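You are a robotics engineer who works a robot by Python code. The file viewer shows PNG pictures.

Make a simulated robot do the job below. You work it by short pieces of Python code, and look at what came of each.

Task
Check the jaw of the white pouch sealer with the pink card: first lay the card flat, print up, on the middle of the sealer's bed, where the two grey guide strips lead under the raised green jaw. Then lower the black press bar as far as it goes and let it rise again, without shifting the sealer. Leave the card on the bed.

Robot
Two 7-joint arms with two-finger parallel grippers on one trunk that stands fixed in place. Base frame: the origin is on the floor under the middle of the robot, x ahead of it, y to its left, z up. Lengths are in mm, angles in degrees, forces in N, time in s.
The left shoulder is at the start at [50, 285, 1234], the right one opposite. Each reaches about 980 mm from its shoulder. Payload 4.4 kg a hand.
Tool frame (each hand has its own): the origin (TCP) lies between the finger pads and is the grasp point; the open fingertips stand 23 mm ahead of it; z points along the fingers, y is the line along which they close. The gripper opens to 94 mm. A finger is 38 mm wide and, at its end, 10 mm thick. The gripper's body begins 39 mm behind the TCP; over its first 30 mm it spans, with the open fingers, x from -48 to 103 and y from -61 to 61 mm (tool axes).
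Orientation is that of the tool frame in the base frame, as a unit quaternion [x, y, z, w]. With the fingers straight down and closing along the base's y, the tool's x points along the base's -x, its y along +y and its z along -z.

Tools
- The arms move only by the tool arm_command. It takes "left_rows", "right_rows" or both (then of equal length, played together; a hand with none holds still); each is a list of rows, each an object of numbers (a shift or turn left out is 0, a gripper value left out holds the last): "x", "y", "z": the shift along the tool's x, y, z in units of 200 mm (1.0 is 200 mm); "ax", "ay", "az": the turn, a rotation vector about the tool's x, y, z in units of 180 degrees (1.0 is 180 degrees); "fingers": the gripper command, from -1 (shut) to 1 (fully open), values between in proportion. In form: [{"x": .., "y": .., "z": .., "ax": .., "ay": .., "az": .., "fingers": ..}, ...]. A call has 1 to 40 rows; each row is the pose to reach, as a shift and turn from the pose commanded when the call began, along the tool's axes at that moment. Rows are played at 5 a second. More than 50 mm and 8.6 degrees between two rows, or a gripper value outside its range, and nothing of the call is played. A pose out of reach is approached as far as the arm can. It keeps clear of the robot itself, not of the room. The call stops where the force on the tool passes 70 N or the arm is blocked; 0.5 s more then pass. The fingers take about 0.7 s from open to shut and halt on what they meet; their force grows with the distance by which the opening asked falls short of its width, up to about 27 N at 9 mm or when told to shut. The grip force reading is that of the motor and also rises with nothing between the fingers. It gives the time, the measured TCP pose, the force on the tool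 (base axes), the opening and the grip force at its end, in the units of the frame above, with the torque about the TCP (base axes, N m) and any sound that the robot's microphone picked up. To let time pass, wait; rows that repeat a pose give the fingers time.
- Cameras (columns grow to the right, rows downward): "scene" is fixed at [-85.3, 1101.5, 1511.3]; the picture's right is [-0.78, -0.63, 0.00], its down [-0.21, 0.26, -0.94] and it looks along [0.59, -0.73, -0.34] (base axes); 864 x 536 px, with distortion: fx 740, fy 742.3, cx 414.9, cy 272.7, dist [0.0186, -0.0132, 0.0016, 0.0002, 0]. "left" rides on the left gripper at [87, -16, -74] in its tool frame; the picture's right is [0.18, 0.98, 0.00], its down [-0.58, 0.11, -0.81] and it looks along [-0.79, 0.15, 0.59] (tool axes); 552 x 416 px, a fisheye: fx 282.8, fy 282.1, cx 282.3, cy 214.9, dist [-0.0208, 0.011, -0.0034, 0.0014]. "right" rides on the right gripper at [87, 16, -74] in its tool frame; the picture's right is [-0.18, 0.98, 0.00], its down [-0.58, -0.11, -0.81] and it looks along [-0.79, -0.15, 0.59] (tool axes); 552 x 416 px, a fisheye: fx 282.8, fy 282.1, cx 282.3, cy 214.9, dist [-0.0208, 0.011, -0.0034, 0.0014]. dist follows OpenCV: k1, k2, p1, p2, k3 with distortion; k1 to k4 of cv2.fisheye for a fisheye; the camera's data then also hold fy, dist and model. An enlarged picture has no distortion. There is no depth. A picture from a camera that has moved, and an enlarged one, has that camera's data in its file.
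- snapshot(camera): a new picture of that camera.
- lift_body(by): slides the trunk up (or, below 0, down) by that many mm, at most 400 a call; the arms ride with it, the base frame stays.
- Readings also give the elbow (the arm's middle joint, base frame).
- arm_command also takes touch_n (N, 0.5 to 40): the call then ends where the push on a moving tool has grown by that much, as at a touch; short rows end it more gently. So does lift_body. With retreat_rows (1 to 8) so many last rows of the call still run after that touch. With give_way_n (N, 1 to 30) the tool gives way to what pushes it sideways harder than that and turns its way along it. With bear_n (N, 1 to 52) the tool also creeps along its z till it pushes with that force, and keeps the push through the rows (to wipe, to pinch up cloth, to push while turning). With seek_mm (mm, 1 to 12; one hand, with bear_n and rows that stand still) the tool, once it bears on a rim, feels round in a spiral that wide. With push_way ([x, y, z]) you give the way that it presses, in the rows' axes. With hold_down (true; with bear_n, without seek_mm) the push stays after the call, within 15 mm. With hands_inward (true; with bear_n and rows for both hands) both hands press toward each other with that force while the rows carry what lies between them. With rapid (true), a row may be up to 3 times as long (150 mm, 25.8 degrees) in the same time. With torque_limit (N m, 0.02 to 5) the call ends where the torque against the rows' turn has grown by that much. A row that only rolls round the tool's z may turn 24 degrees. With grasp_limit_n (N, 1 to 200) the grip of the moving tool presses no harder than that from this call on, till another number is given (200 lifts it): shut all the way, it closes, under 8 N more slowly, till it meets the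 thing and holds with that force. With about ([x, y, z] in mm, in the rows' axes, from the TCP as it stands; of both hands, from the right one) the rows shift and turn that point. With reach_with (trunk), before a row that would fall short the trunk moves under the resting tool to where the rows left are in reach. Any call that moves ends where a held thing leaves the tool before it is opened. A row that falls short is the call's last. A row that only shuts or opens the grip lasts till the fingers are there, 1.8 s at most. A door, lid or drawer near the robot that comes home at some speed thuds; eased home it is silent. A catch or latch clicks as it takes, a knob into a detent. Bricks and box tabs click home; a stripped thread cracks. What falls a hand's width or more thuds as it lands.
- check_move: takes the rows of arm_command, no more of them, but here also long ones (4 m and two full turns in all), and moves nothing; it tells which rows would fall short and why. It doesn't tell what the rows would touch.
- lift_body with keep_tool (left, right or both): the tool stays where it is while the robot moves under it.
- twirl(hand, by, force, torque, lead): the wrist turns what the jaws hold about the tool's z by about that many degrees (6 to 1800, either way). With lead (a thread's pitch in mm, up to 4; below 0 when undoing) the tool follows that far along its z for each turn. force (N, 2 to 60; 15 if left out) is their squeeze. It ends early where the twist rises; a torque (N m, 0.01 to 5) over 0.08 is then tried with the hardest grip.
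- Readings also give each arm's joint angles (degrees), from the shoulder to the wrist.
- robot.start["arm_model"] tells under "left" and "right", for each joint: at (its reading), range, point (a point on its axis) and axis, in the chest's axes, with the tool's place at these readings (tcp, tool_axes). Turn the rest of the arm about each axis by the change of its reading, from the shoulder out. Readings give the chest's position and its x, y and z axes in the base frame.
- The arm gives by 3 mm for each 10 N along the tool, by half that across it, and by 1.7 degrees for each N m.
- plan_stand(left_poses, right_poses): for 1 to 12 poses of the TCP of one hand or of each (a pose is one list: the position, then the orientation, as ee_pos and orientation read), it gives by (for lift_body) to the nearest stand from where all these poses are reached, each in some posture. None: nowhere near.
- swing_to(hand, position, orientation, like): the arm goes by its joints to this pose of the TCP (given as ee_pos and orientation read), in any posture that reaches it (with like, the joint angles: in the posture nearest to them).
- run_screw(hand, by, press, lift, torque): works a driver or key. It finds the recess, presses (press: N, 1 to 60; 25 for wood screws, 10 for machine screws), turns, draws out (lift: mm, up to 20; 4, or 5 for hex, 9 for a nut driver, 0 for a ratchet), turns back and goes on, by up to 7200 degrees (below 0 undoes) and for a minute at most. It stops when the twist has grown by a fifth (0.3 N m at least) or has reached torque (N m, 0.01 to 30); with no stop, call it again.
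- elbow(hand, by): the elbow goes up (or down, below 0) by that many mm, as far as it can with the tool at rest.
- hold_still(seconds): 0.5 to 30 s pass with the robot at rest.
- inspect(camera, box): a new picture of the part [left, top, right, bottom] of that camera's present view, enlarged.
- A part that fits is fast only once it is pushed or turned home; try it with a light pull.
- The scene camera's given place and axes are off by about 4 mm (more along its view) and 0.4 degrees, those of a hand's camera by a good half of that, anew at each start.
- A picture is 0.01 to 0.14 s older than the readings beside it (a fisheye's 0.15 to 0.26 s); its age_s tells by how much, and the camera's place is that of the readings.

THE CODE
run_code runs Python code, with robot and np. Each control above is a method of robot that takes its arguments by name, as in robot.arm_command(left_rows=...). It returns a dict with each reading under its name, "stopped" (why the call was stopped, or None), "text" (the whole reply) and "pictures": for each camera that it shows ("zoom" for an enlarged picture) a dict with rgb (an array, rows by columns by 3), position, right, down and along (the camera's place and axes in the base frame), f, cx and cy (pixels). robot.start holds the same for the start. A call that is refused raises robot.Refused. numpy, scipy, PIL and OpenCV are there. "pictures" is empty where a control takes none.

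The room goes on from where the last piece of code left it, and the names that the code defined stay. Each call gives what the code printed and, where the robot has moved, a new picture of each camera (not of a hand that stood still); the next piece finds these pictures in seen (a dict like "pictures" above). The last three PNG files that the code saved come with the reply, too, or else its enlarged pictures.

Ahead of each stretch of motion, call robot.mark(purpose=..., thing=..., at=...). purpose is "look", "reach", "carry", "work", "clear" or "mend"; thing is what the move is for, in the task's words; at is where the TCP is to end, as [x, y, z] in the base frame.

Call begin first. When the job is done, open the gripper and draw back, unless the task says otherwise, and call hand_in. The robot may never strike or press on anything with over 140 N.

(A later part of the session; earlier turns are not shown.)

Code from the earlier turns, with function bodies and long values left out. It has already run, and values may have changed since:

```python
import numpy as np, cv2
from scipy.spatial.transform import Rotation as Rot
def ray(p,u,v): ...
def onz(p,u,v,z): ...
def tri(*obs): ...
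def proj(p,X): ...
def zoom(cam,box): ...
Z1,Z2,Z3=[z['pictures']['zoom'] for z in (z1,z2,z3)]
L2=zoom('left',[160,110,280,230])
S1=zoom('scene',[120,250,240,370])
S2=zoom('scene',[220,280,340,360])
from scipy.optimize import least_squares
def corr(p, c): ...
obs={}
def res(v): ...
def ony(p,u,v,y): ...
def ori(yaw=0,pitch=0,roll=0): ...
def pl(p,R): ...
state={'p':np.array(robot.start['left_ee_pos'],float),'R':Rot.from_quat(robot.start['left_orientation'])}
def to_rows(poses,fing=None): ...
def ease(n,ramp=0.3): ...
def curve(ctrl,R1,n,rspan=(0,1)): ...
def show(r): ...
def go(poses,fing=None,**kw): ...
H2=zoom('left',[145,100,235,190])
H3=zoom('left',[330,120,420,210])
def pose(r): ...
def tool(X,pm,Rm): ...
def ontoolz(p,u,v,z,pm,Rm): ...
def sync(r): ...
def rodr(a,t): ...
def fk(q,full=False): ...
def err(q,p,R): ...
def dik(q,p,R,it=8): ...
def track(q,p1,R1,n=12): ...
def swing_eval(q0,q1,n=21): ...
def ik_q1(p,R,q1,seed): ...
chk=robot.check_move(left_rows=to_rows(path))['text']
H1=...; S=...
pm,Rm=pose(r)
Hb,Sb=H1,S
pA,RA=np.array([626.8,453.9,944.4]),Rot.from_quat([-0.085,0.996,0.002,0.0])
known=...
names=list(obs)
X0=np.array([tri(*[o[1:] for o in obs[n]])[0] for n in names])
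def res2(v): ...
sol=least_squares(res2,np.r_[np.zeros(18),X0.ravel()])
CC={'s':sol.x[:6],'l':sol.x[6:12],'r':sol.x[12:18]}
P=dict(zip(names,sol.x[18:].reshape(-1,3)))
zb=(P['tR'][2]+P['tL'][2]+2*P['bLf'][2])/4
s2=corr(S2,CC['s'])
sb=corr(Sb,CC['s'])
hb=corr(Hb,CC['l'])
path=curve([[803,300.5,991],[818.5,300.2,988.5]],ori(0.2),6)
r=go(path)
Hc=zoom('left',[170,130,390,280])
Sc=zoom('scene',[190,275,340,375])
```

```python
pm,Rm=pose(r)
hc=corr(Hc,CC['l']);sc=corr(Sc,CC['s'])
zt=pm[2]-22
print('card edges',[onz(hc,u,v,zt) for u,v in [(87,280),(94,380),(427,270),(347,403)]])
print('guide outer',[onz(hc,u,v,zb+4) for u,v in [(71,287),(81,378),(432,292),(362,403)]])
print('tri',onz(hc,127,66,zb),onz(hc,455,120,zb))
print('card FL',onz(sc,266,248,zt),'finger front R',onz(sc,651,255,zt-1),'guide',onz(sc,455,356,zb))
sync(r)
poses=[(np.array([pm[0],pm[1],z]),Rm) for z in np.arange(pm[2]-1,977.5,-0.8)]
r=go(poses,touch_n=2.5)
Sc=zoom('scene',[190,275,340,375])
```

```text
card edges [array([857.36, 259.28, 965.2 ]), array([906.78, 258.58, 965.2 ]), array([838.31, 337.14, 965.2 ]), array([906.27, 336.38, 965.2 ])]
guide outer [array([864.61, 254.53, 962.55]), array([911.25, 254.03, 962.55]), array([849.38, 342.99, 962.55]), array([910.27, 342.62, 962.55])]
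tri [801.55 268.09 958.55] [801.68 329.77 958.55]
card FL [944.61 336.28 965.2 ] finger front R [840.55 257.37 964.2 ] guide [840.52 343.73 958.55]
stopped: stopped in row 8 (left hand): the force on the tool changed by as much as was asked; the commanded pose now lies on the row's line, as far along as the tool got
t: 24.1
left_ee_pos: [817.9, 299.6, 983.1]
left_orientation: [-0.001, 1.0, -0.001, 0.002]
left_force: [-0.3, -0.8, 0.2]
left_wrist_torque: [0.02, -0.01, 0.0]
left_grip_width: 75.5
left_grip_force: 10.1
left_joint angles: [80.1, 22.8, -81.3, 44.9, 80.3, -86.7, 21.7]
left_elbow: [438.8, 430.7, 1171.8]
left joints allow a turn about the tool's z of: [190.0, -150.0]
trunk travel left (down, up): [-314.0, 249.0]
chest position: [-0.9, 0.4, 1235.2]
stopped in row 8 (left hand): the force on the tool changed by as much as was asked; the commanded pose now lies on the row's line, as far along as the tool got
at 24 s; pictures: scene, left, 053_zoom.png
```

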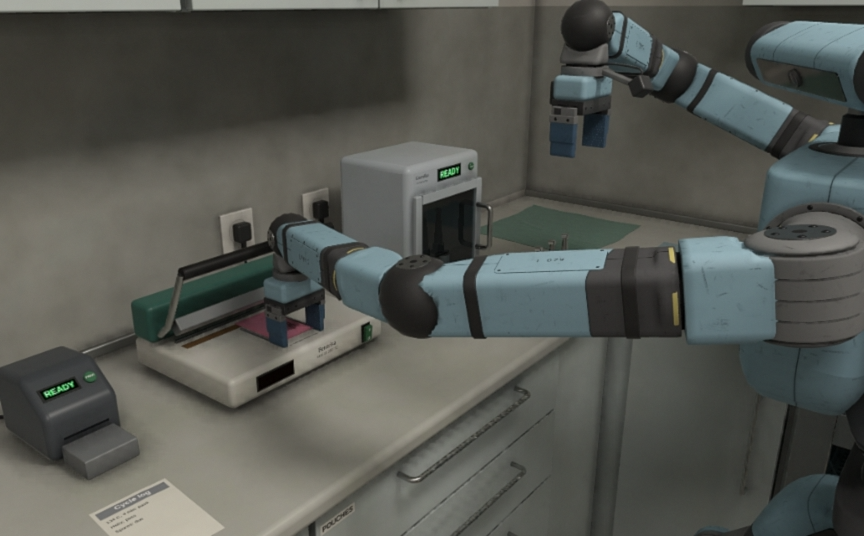

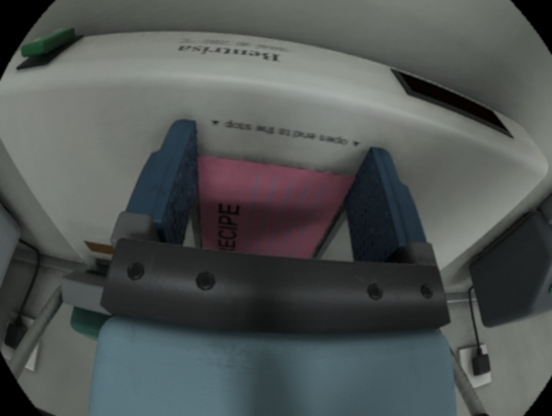

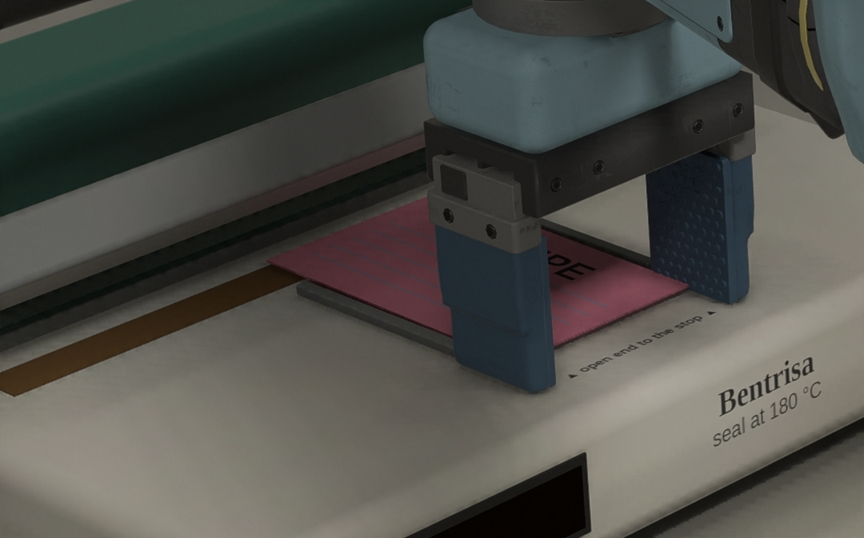

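```python
bar0=np.array([892,1110.])
def clear_bar(p,R,b=bar0):
    v=R.inv().apply(np.array([b[0],p[1],b[1]])-p);x,z=v[0],v[2];ds=[]
    for x0,x1,z0,z1 in [(-19,19,-39,23),(-48,48,-215,-39),(60,108,-100,-52)]:
        ds.append(np.hypot(max(x0-x,0,x-x1),max(z0-z,0,z-z1))-11)
    return round(float(min(ds)),1)
sync(r)
robot.mark(purpose='clear',thing='pink card',at=[815,299.5,1135])
p0=state['p'].copy()
path=curve([[p0[0],299.5,1030],[785,299.5,1080],[815,299.5,1135]],ori(0,42),10,(0.08,1))
print([clear_bar(p,R) for p,R in path])
chk=robot.check_move(left_rows=to_rows(path))['text'];print(chk)
if 'every row' in chk:
    r=go([(p0,state['R'])],1.0)
    if r['left_grip_width']>85:
        r=go(path)
        He=zoom('left',[150,40,400,260])
        Hf=zoom('left',[20,120,540,400])
        Se=zoom('scene',[110,200,410,420])
```

```text
[15.7, 17.9, 29.1, 38.0, 44.0, 58.1, 50.7, 43.3, 41.1, 40.8]
every row is in reach
stopped: None
t: 24.6
left_ee_pos: [817.9, 299.5, 983.1]
left_orientation: [-0.001, 1.0, -0.001, 0.001]
left_force: [0.4, 0.1, -0.5]
left_mean force: [-0.17, 0.08, 0.31]
left_wrist_torque: [0.02, 0.03, 0.02]
left_grip_width: 94.1
left_grip_force: 0.1
left_joint angles: [80.1, 22.8, -81.3, 44.9, 80.3, -86.7, 21.7]
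left_elbow: [438.8, 430.7, 1171.8]
left joints allow a turn about the tool's z of: [190.0, -150.0]
trunk travel left (down, up): [-314.0, 249.0]
chest position: [-0.8, 0.4, 1235.2]
stopped: None
t: 27.0
left_ee_pos: [815.7, 299.6, 1133.6]
left_orientation: [0.001, 0.935, 0.0, 0.355]
left_force: [-0.6, 0.0, 0.7]
left_wrist_torque: [0.0, 0.0, 0.0]
left_grip_width: 94.1
left_grip_force: 0.0
left_joint angles: [84.5, 39.1, -78.5, 78.9, 56.8, -65.1, 43.4]
left_elbow: [390.3, 534.3, 1210.9]
left joints allow a turn about the tool's z of: [220.0, -190.0]
trunk travel left (down, up): [-314.0, 249.0]
chest position: [0.4, 0.1, 1236.6]
at 27 s; pictures: scene, left, 058_zoom.png, 059_zoom.png, 060_zoom.png
```

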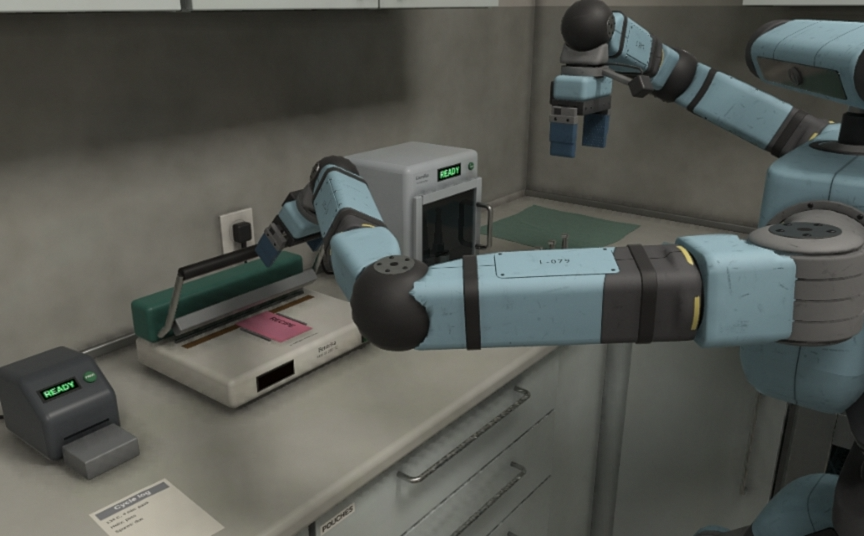

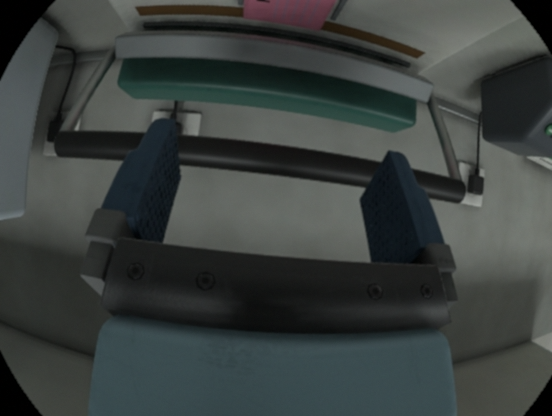

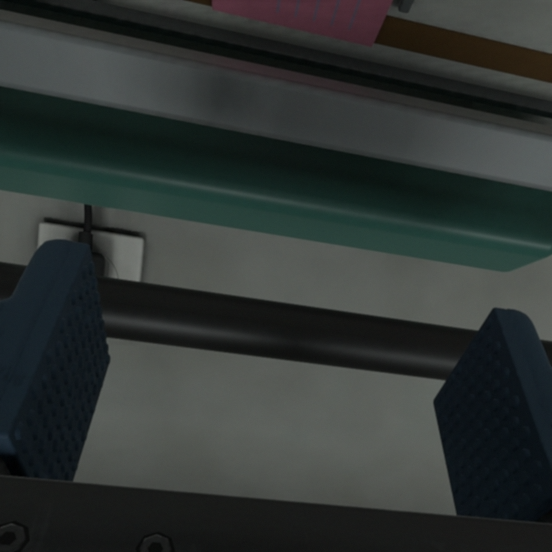

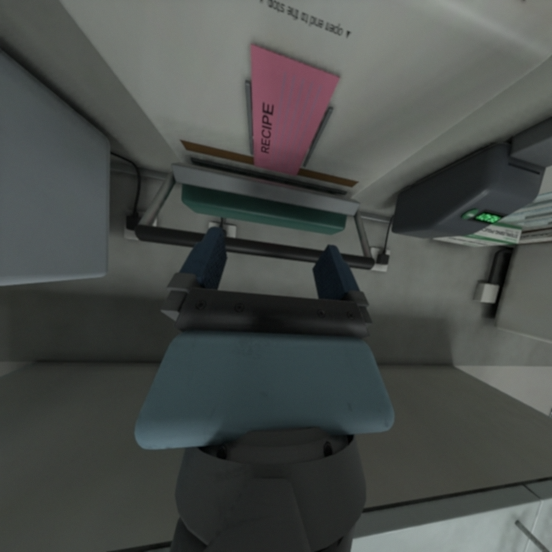

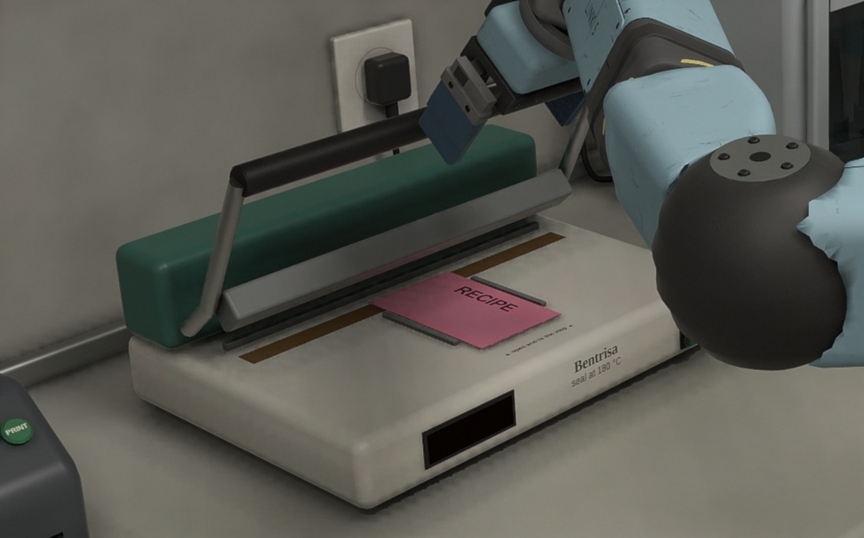

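```python
he=corr(He,CC['l']);s1=corr(S1,CC['s']);l2=corr(L2,CC['l']);zz1=corr(Z1,CC['s'])
def line2(p,u,v):
    o,d=ray(p,u,v);o=o[[0,2]];d=d[[0,2]];d/=np.linalg.norm(d);n=np.array([-d[1],d[0]]);return n,n@o
Ab=[];bb=[]
for p,up,lo in [(he,(276,359),(276,301)),(s1,(600,25),(600,84)),(l2,(250,489),(250,446))]:
    n,c=line2(p,*up);Ab.append([*n,1]);bb.append(c)
    n,c=line2(p,*lo);Ab.append([*n,-1]);bb.append(c)
xs=np.linalg.lstsq(np.array(Ab),np.array(bb),rcond=None)[0];print('bar x z r',xs,np.array(Ab)@xs-bb)
print('arm top',tri((s1,432,113),(l2,417,488)));print('arm bend',tri((s1,377,352),(l2,420,393)))
for y in (468,470,472): print(y,'pivot',ony(s1,344,384,y))
print('jaw', [ony(s1,u,v,455) for u,v in [(412,308),(437,360),(415,385),(392,345)]])
Hg=zoom('left',[395,70,485,210])
Sg=zoom('scene',[145,305,205,350])
```

```text
bar x z r [ 888.75 1107.75   10.3 ] [-0.11  0.36 -0.22 -0.26  0.33 -0.09]
arm top (array([ 890.41,  471.28, 1106.2 ]), [1.1, 1.1])
arm bend (array([948.15, 469.23, 997.28]), [1.2, 1.2])
468 pivot [974.2  468.   975.27]
470 pivot [970.82 470.   976.98]
472 pivot [967.44 472.   978.68]
jaw [array([ 942.7 ,  455.  , 1010.92]), array([930.19, 455.  , 993.19]), array([946.93, 455.  , 978.07]), array([959.24, 455.  , 991.14])]
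at 27 s; pictures: 062_zoom.png, 063_zoom.png
```

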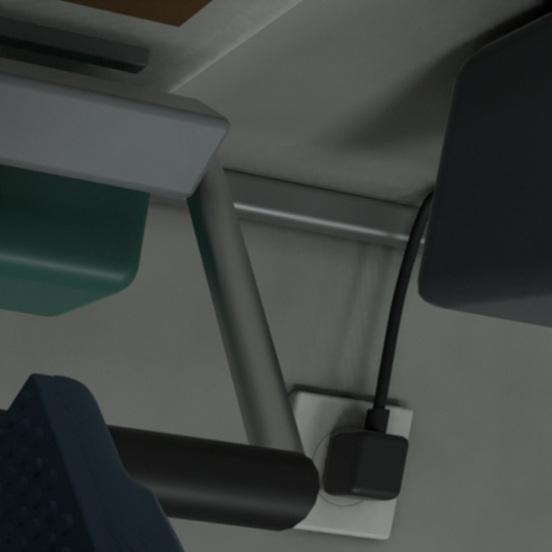

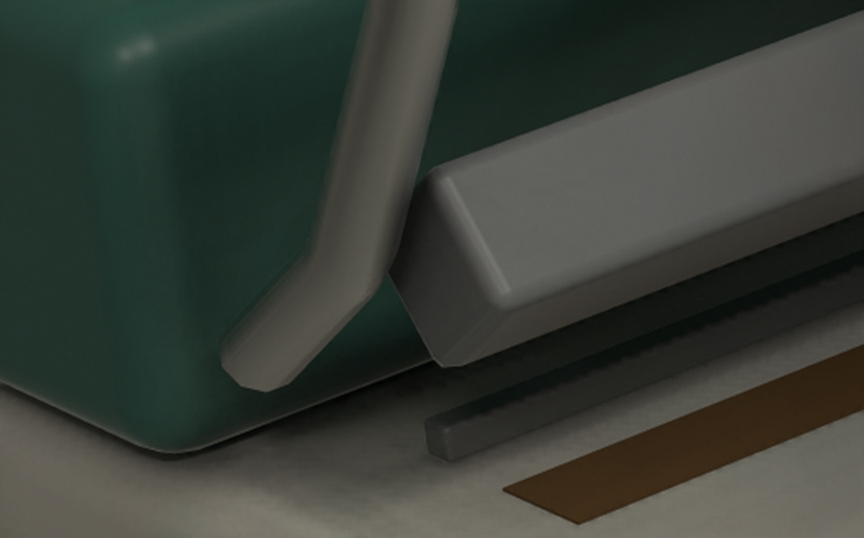

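```python
bar0=np.array([889,1108.]);piv=np.array([971,977.]);rb=10.3
Rl=np.linalg.norm(bar0-piv);a0=np.degrees(np.arctan2(bar0[1]-piv[1],piv[0]-bar0[0]))
def bar_at(th):
    a=np.radians(a0-th);return piv+Rl*np.array([-np.cos(a),np.sin(a)])
def press_pose(th,gap=0,zc=0):
    b=bar_at(th);R=ori(0,50+0.52*th)
    return np.array([b[0],299.5,b[1]])-R.apply([19+rb+gap,0,zc]),R
sync(r)
pp,Rp=press_pose(0,5)
path=curve([[840,299.5,1185],[908,299.5,1175],pp],Rp,8)
print([clear_bar(p,R,bar0) for p,R in path])
arc=[press_pose(0,2.5),press_pose(0,0)]+[press_pose(t) for t in np.arange(1.5,33.1,1.5)]
chk=robot.check_move(left_rows=to_rows(path+arc+[press_pose(t) for t in (37,41,45)]))['text'];print(chk)
if 'every row' in chk and min(clear_bar(p,R,bar0) for p,R in path)>3:
    robot.mark(purpose='reach',thing='black press bar',at=[float(a) for a in pp])
    r=go(path)
    if r['stopped'] is None:
        robot.mark(purpose='work',thing='black press bar',at=[float(a) for a in press_pose(40)[0]])
        r=go(arc,touch_n=28)
        print('wanted',arc[-1][0])
        Sg=zoom('scene',[130,285,250,375])
        Se=zoom('scene',[110,200,410,420])
```

```text
[37.8, 39.2, 37.0, 26.1, 16.5, 13.3, 7.4, 4.3]
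every row is in reach
stopped: None
t: 28.8
left_ee_pos: [911.5, 298.4, 1134.1]
left_orientation: [-0.002, 0.906, 0.0, 0.423]
left_force: [-1.6, 0.2, 0.0]
left_wrist_torque: [0.0, -0.05, -0.01]
left_grip_width: 94.1
left_grip_force: 0.1
left_joint angles: [84.4, 28.6, -77.6, 57.8, 53.3, -52.3, 36.7]
left_elbow: [428.4, 471.3, 1203.7]
left joints allow a turn about the tool's z of: [220.0, -200.0]
trunk travel left (down, up): [-314.0, 249.0]
chest position: [-0.7, -0.1, 1236.2]
stopped: None
t: 33.9
left_ee_pos: [841.2, 299.3, 1072.1]
left_orientation: [0.0, 0.831, 0.0, 0.556]
left_force: [0.2, -1.7, 4.5]
left_wrist_torque: [0.0, -0.01, 0.0]
left_grip_width: 94.0
left_grip_force: 0.1
left_joint angles: [73.4, 39.9, -77.6, 80.7, 20.0, -44.4, 65.7]
left_elbow: [371.1, 539.0, 1141.5]
left joints allow a turn about the tool's z of: [300.0, -200.0]
trunk travel left (down, up): [-314.0, 249.0]
chest position: [-1.1, 0.5, 1234.5]
wanted [ 842.25  299.5  1069.21]
at 34 s; pictures: scene, left, 067_zoom.png, 068_zoom.png
```

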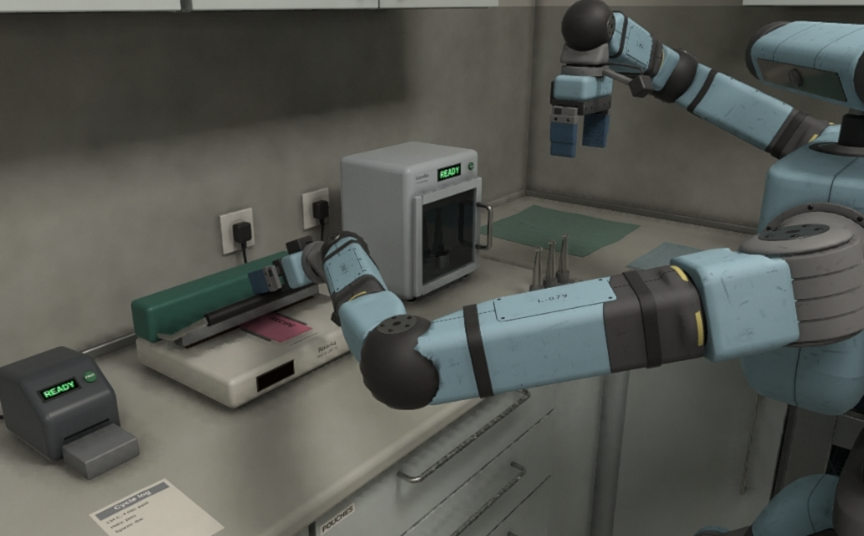

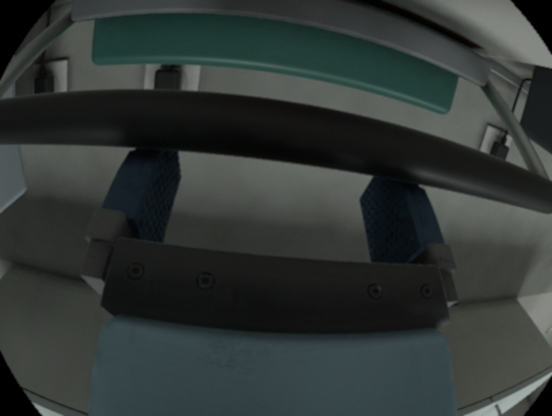

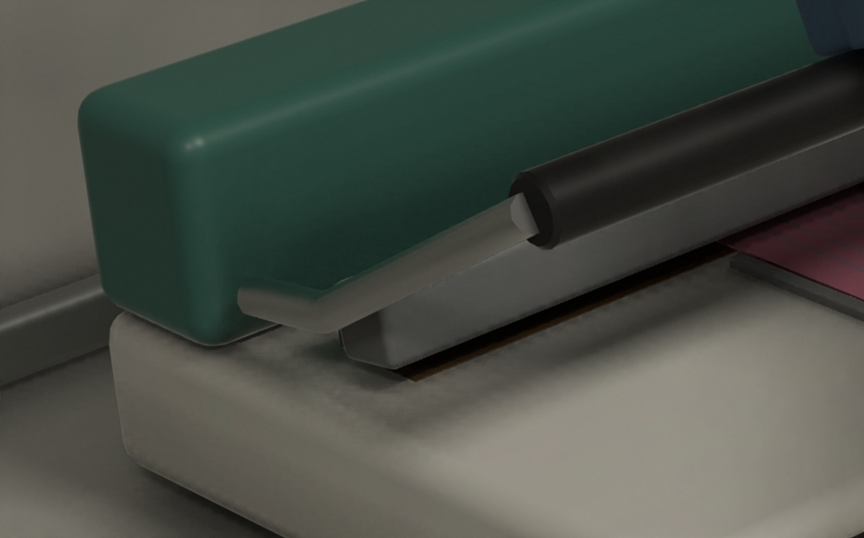

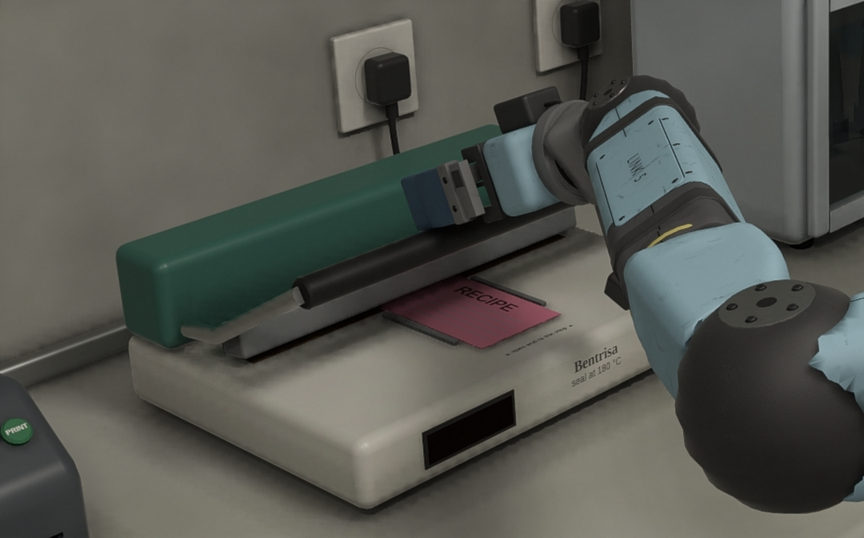

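```python
Sg32=Sg
arc2=[press_pose(t) for t in np.arange(33.7,47.1,0.7)]
r=go(arc2,touch_n=13)
def theta(r):
    p,R=pose(r);n=R.apply([1,0,0])
    ts=np.linspace(-10,55,1301);return ts[np.argmin([abs((np.array([bar_at(t)[0],p[1],bar_at(t)[1]])-p)@n-19-rb) for t in ts])]
print('theta',theta(r))
Sg=zoom('scene',[130,285,250,375])
Se=zoom('scene',[110,200,410,420])
```

```text
stopped: stopped in row 12 (left hand): the force on the tool changed by as much as was asked; the commanded pose now lies on the row's line, as far along as the tool got
t: 36.9
left_ee_pos: [833.9, 299.9, 1059.4]
left_orientation: [0.0, 0.811, 0.0, 0.586]
left_force: [0.0, -0.1, 4.7]
left_wrist_torque: [0.02, 0.01, -0.04]
left_grip_width: 94.1
left_grip_force: 0.0
left_joint angles: [69.4, 40.5, -75.3, 82.4, 10.9, -43.0, 70.8]
left_elbow: [364.3, 542.1, 1123.6]
left joints allow a turn about the tool's z of: [300.0, -200.0]
trunk travel left (down, up): [-314.0, 249.0]
chest position: [-1.2, 0.5, 1234.4]
heard: thud
stopped in row 12 (left hand): the force on the tool changed by as much as was asked; the commanded pose now lies on the row's line, as far along as the tool got
theta 37.45
at 37 s; pictures: scene, left, 071_zoom.png, 072_zoom.png
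```

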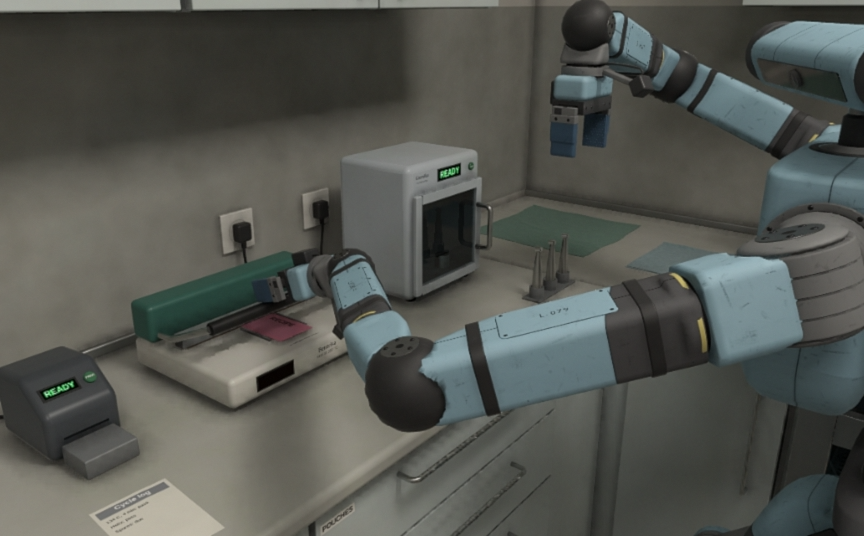

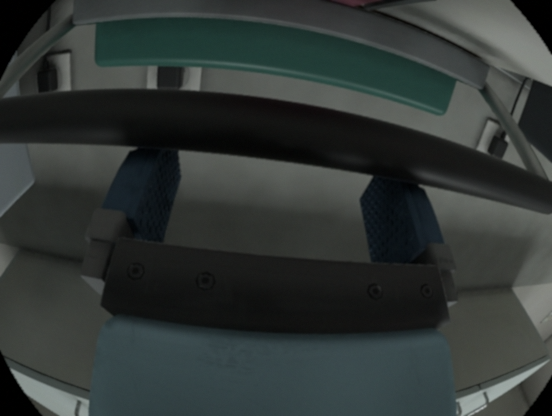

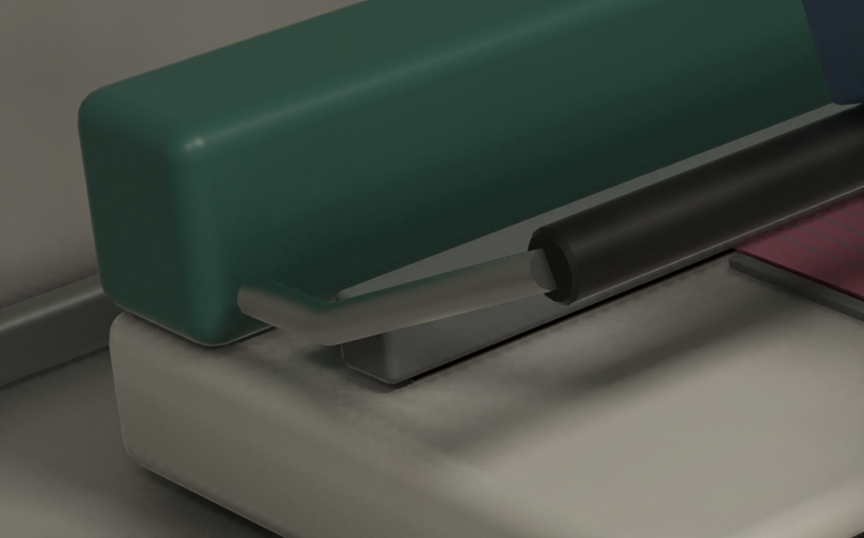

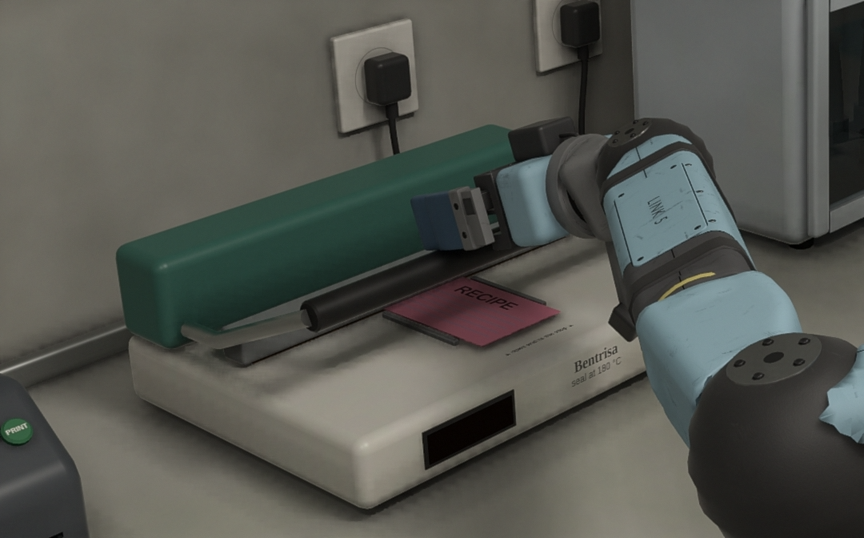

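```python
Sg37=Sg
sync(r)
n=state['R'].apply([1,0,0]);p0=state['p'].copy()
r=go([(p0+n*d,state['R']) for d in (1.3,2.6,3.8,3.8,3.8)])
print('theta',theta(r))
Sg=zoom('scene',[130,285,250,375])
Se=zoom('scene',[110,200,410,420])
```

```text
stopped: None
t: 37.9
left_ee_pos: [834.0, 300.3, 1059.0]
left_orientation: [0.0, 0.81, 0.0, 0.586]
left_force: [0.6, 0.4, 8.9]
left_mean force: [1.46, 0.33, 8.81]
left_wrist_torque: [0.04, -0.04, 0.0]
left_grip_width: 94.1
left_grip_force: 0.0
left_joint angles: [69.3, 40.4, -75.2, 82.4, 10.6, -42.9, 70.9]
left_elbow: [365.3, 542.5, 1119.9]
left joints allow a turn about the tool's z of: [300.0, -200.0]
trunk travel left (down, up): [-314.0, 249.0]
chest position: [-0.6, -0.8, 1234.2]
theta 37.6
at 38 s; pictures: scene, 075_zoom.png, 076_zoom.png
```

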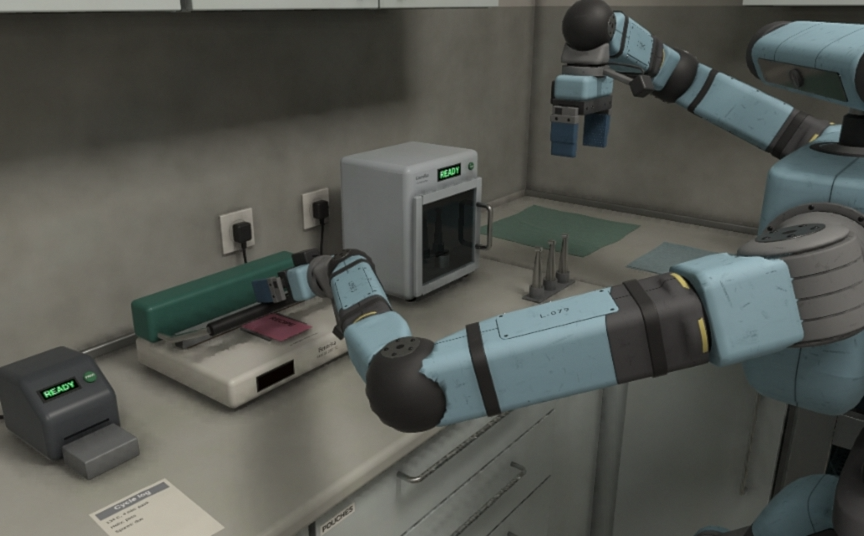

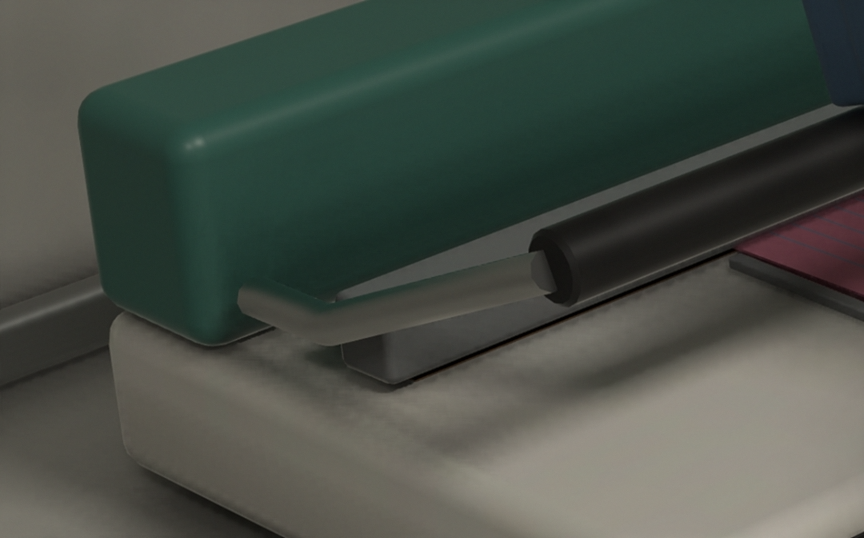

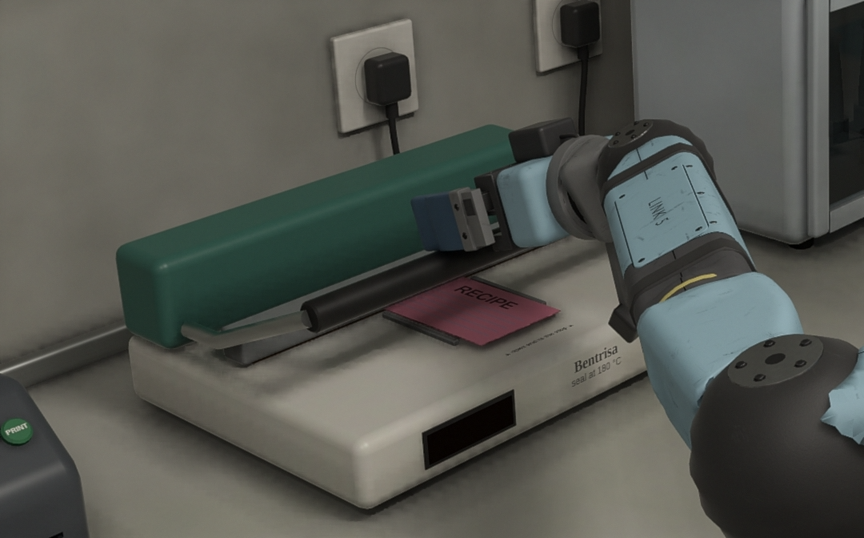

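```python
sg=corr(Sg,CC['s'])
b_up=ony(s1,438,107,467);b_dn=ony(sg,551,267,467);b32=ony(corr(Sg32,CC['s']),532,210,467)
print(b_up,b32,b_dn)
for b in (b_up,b32,b_dn): print(np.degrees(np.arctan2(b[2]-piv[1],piv[0]-b[0])),np.hypot(b[2]-piv[1],piv[0]-b[0]))
Sj=zoom('scene',[168,328,208,353])
Sk=zoom('scene',[235,300,320,353])
def shift(a,b,box):
    l,t,rr,bt=box;f=lambda p:cv2.GaussianBlur(cv2.cvtColor(np.ascontiguousarray(p['rgb'][t:bt,l:rr]),cv2.COLOR_RGB2GRAY).astype(np.float32),(0,0),1)
    M=np.eye(2,3,dtype=np.float32);return cv2.findTransformECC(f(a),f(b),M,cv2.MOTION_TRANSLATION)[1][:,2]
print('sealer shift px',shift(Z1,Se,(400,380,540,480)),shift(Z1,Se,(100,230,170,360)))
```

```text
[ 891.82  467.   1106.06] [ 836.57  467.   1041.68] [ 830.76  467.   1026.98]
58.46787929992673 151.4121120574201
25.693068346587943 149.18442267531054
19.615886010702535 148.8811856026628
sealer shift px [ 0.43 -0.1 ] [-0.2  -0.02]
at 38 s; pictures: 078_zoom.png, 079_zoom.png
```

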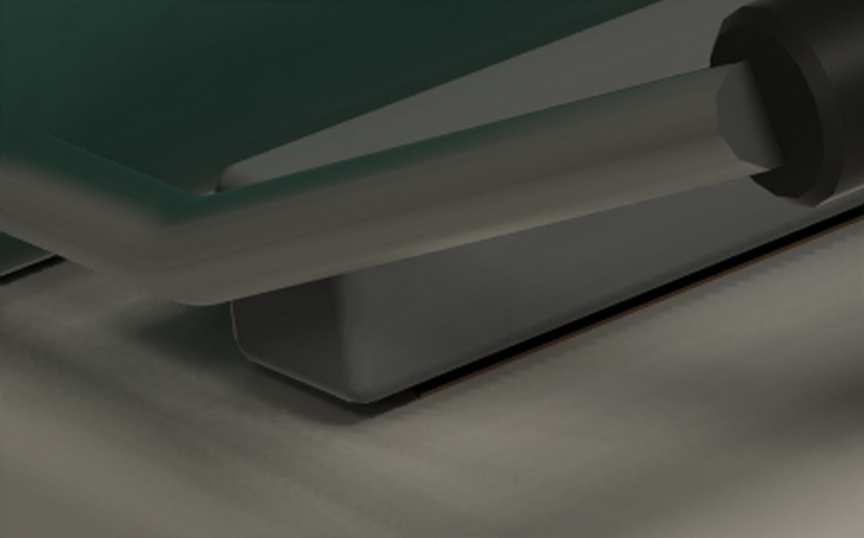

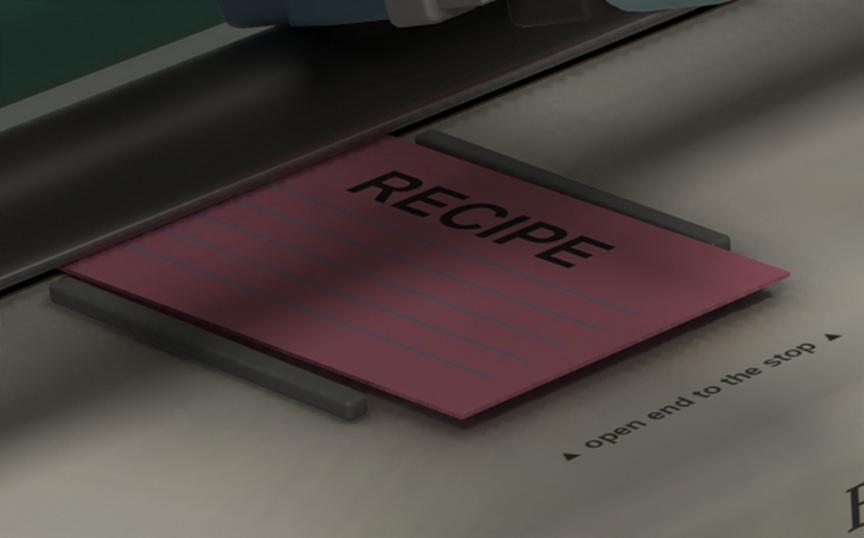

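```python
up=[press_pose(t) for t in (37.5,35,31.5,27.5,23.5,19.5,15.5,12,9,6.5,4.5,3,1.8,0.8,0)]+[press_pose(0,2.5),press_pose(0,6),press_pose(0,10)]
back=[(np.array([x,299.5,z]),ori(0,50)) for x,z in [(914,1147),(904,1162),(881,1175),(848,1182),(810,1186),(772,1188),(742,1189),(722,1190),(715,1190)]]
print([clear_bar(p,R,bar0) for p,R in back])
chk=robot.check_move(left_rows=to_rows(up+back))['text'];print(chk)
if 'every row' in chk:
    robot.mark(purpose='work',thing='black press bar',at=[float(a) for a in up[-1][0]])
    r=go(up)
    if r['stopped'] is None:
        robot.mark(purpose='clear',thing='black press bar',at=[715,299.5,1190])
        r=go(back)
        Se=zoom('scene',[110,200,410,420])
        Sk=zoom('scene',[230,298,320,354])
        Hk=zoom('left',[200,0,380,120])
        print('sealer shift px',shift(Z1,Se,(400,380,540,480)),shift(Z1,Se,(100,230,170,360)),'bar',shift(Z1,Se,(210,140,300,230)))
        sk=corr(Sk,CC['s'])
```

```text
[15.9, 21.0, 26.8, 46.1, 76.7, 107.1, 131.3, 148.7, 154.7]
every row is in reach
stopped: None
t: 42.0
left_ee_pos: [916.2, 299.4, 1138.0]
left_orientation: [0.002, 0.907, 0.002, 0.421]
left_force: [0.5, -0.4, 0.0]
left_wrist_torque: [0.02, 0.02, -0.01]
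left_grip_width: 94.1
left_grip_force: 0.0
left_joint angles: [85.0, 27.8, -77.9, 55.9, 54.5, -52.3, 35.0]
left_elbow: [429.4, 461.4, 1208.2]
left joints allow a turn about the tool's z of: [210.0, -200.0]
trunk travel left (down, up): [-314.0, 249.0]
chest position: [0.5, 0.4, 1236.3]
stopped: None
t: 44.3
left_ee_pos: [717.0, 296.8, 1187.5]
left_orientation: [0.0, 0.908, 0.001, 0.42]
left_force: [-0.2, -0.3, 0.2]
left_wrist_torque: [0.0, -0.01, -0.01]
left_grip_width: 94.1
left_grip_force: 0.0
left_joint angles: [87.1, 50.1, -77.5, 101.8, 50.7, -69.6, 55.2]
left_elbow: [334.9, 595.3, 1221.5]
left joints allow a turn about the tool's z of: [250.0, -190.0]
trunk travel left (down, up): [-314.0, 249.0]
chest position: [-0.7, -0.1, 1232.1]
sealer shift px [-0.29  0.17] [-0.03 -0.01] bar [-0.14  0.18]
at 44 s; pictures: scene, left, 083_zoom.png, 084_zoom.png, 085_zoom.png
```

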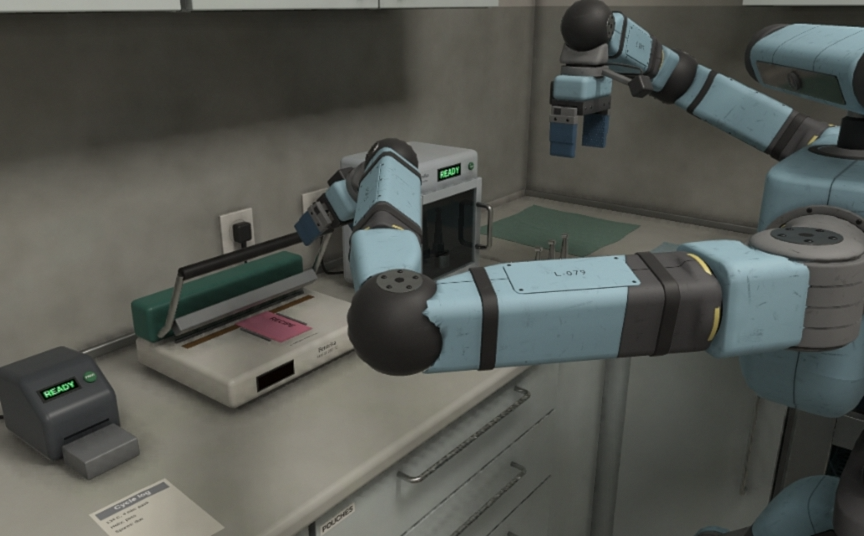

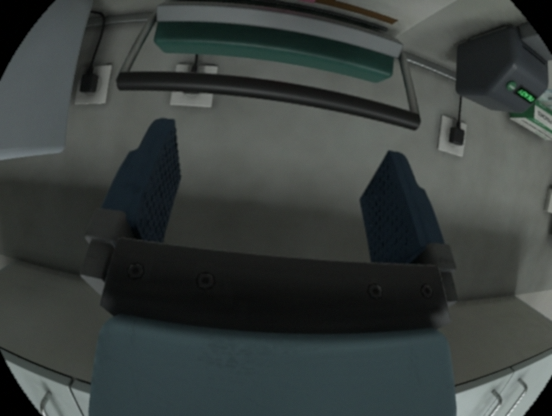

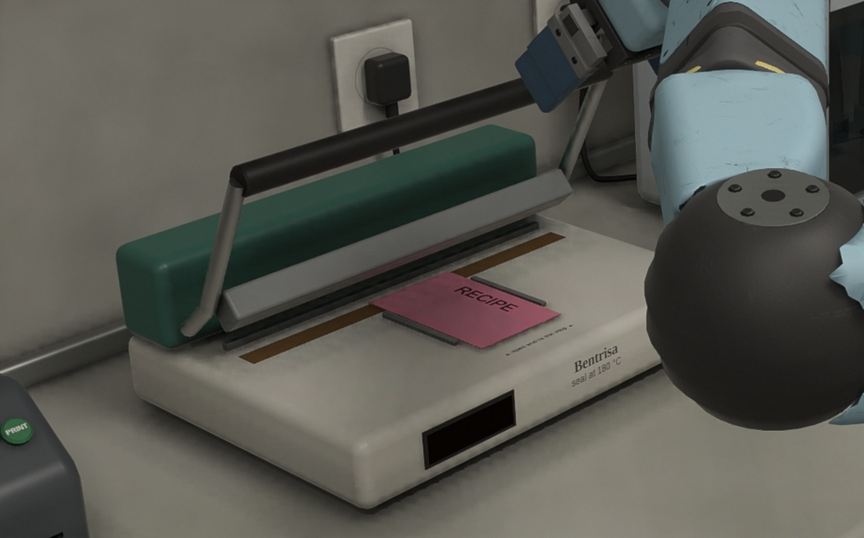

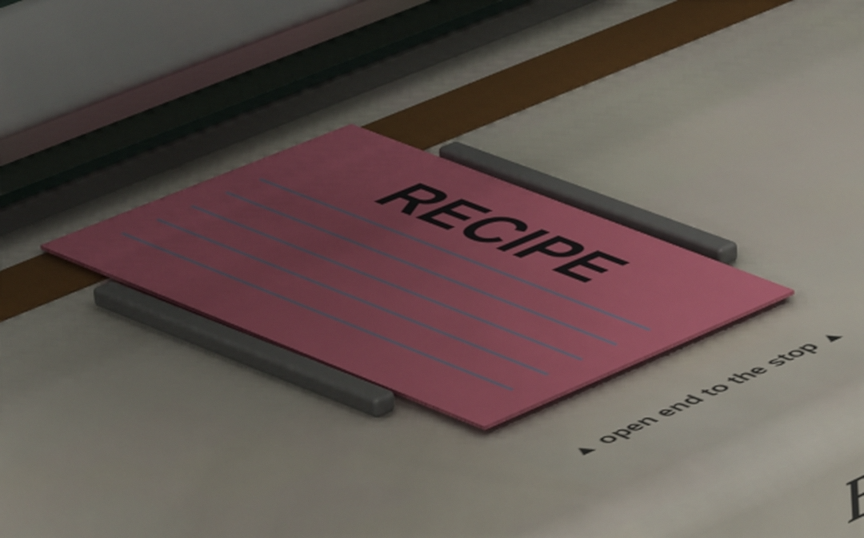

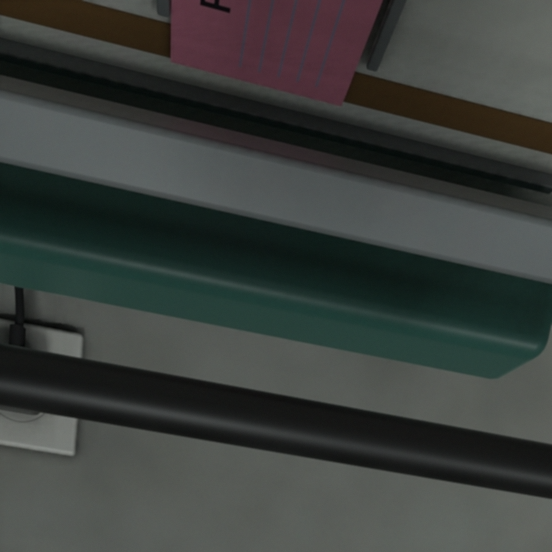

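Request:
hand_in()

```text
Handed in.
```

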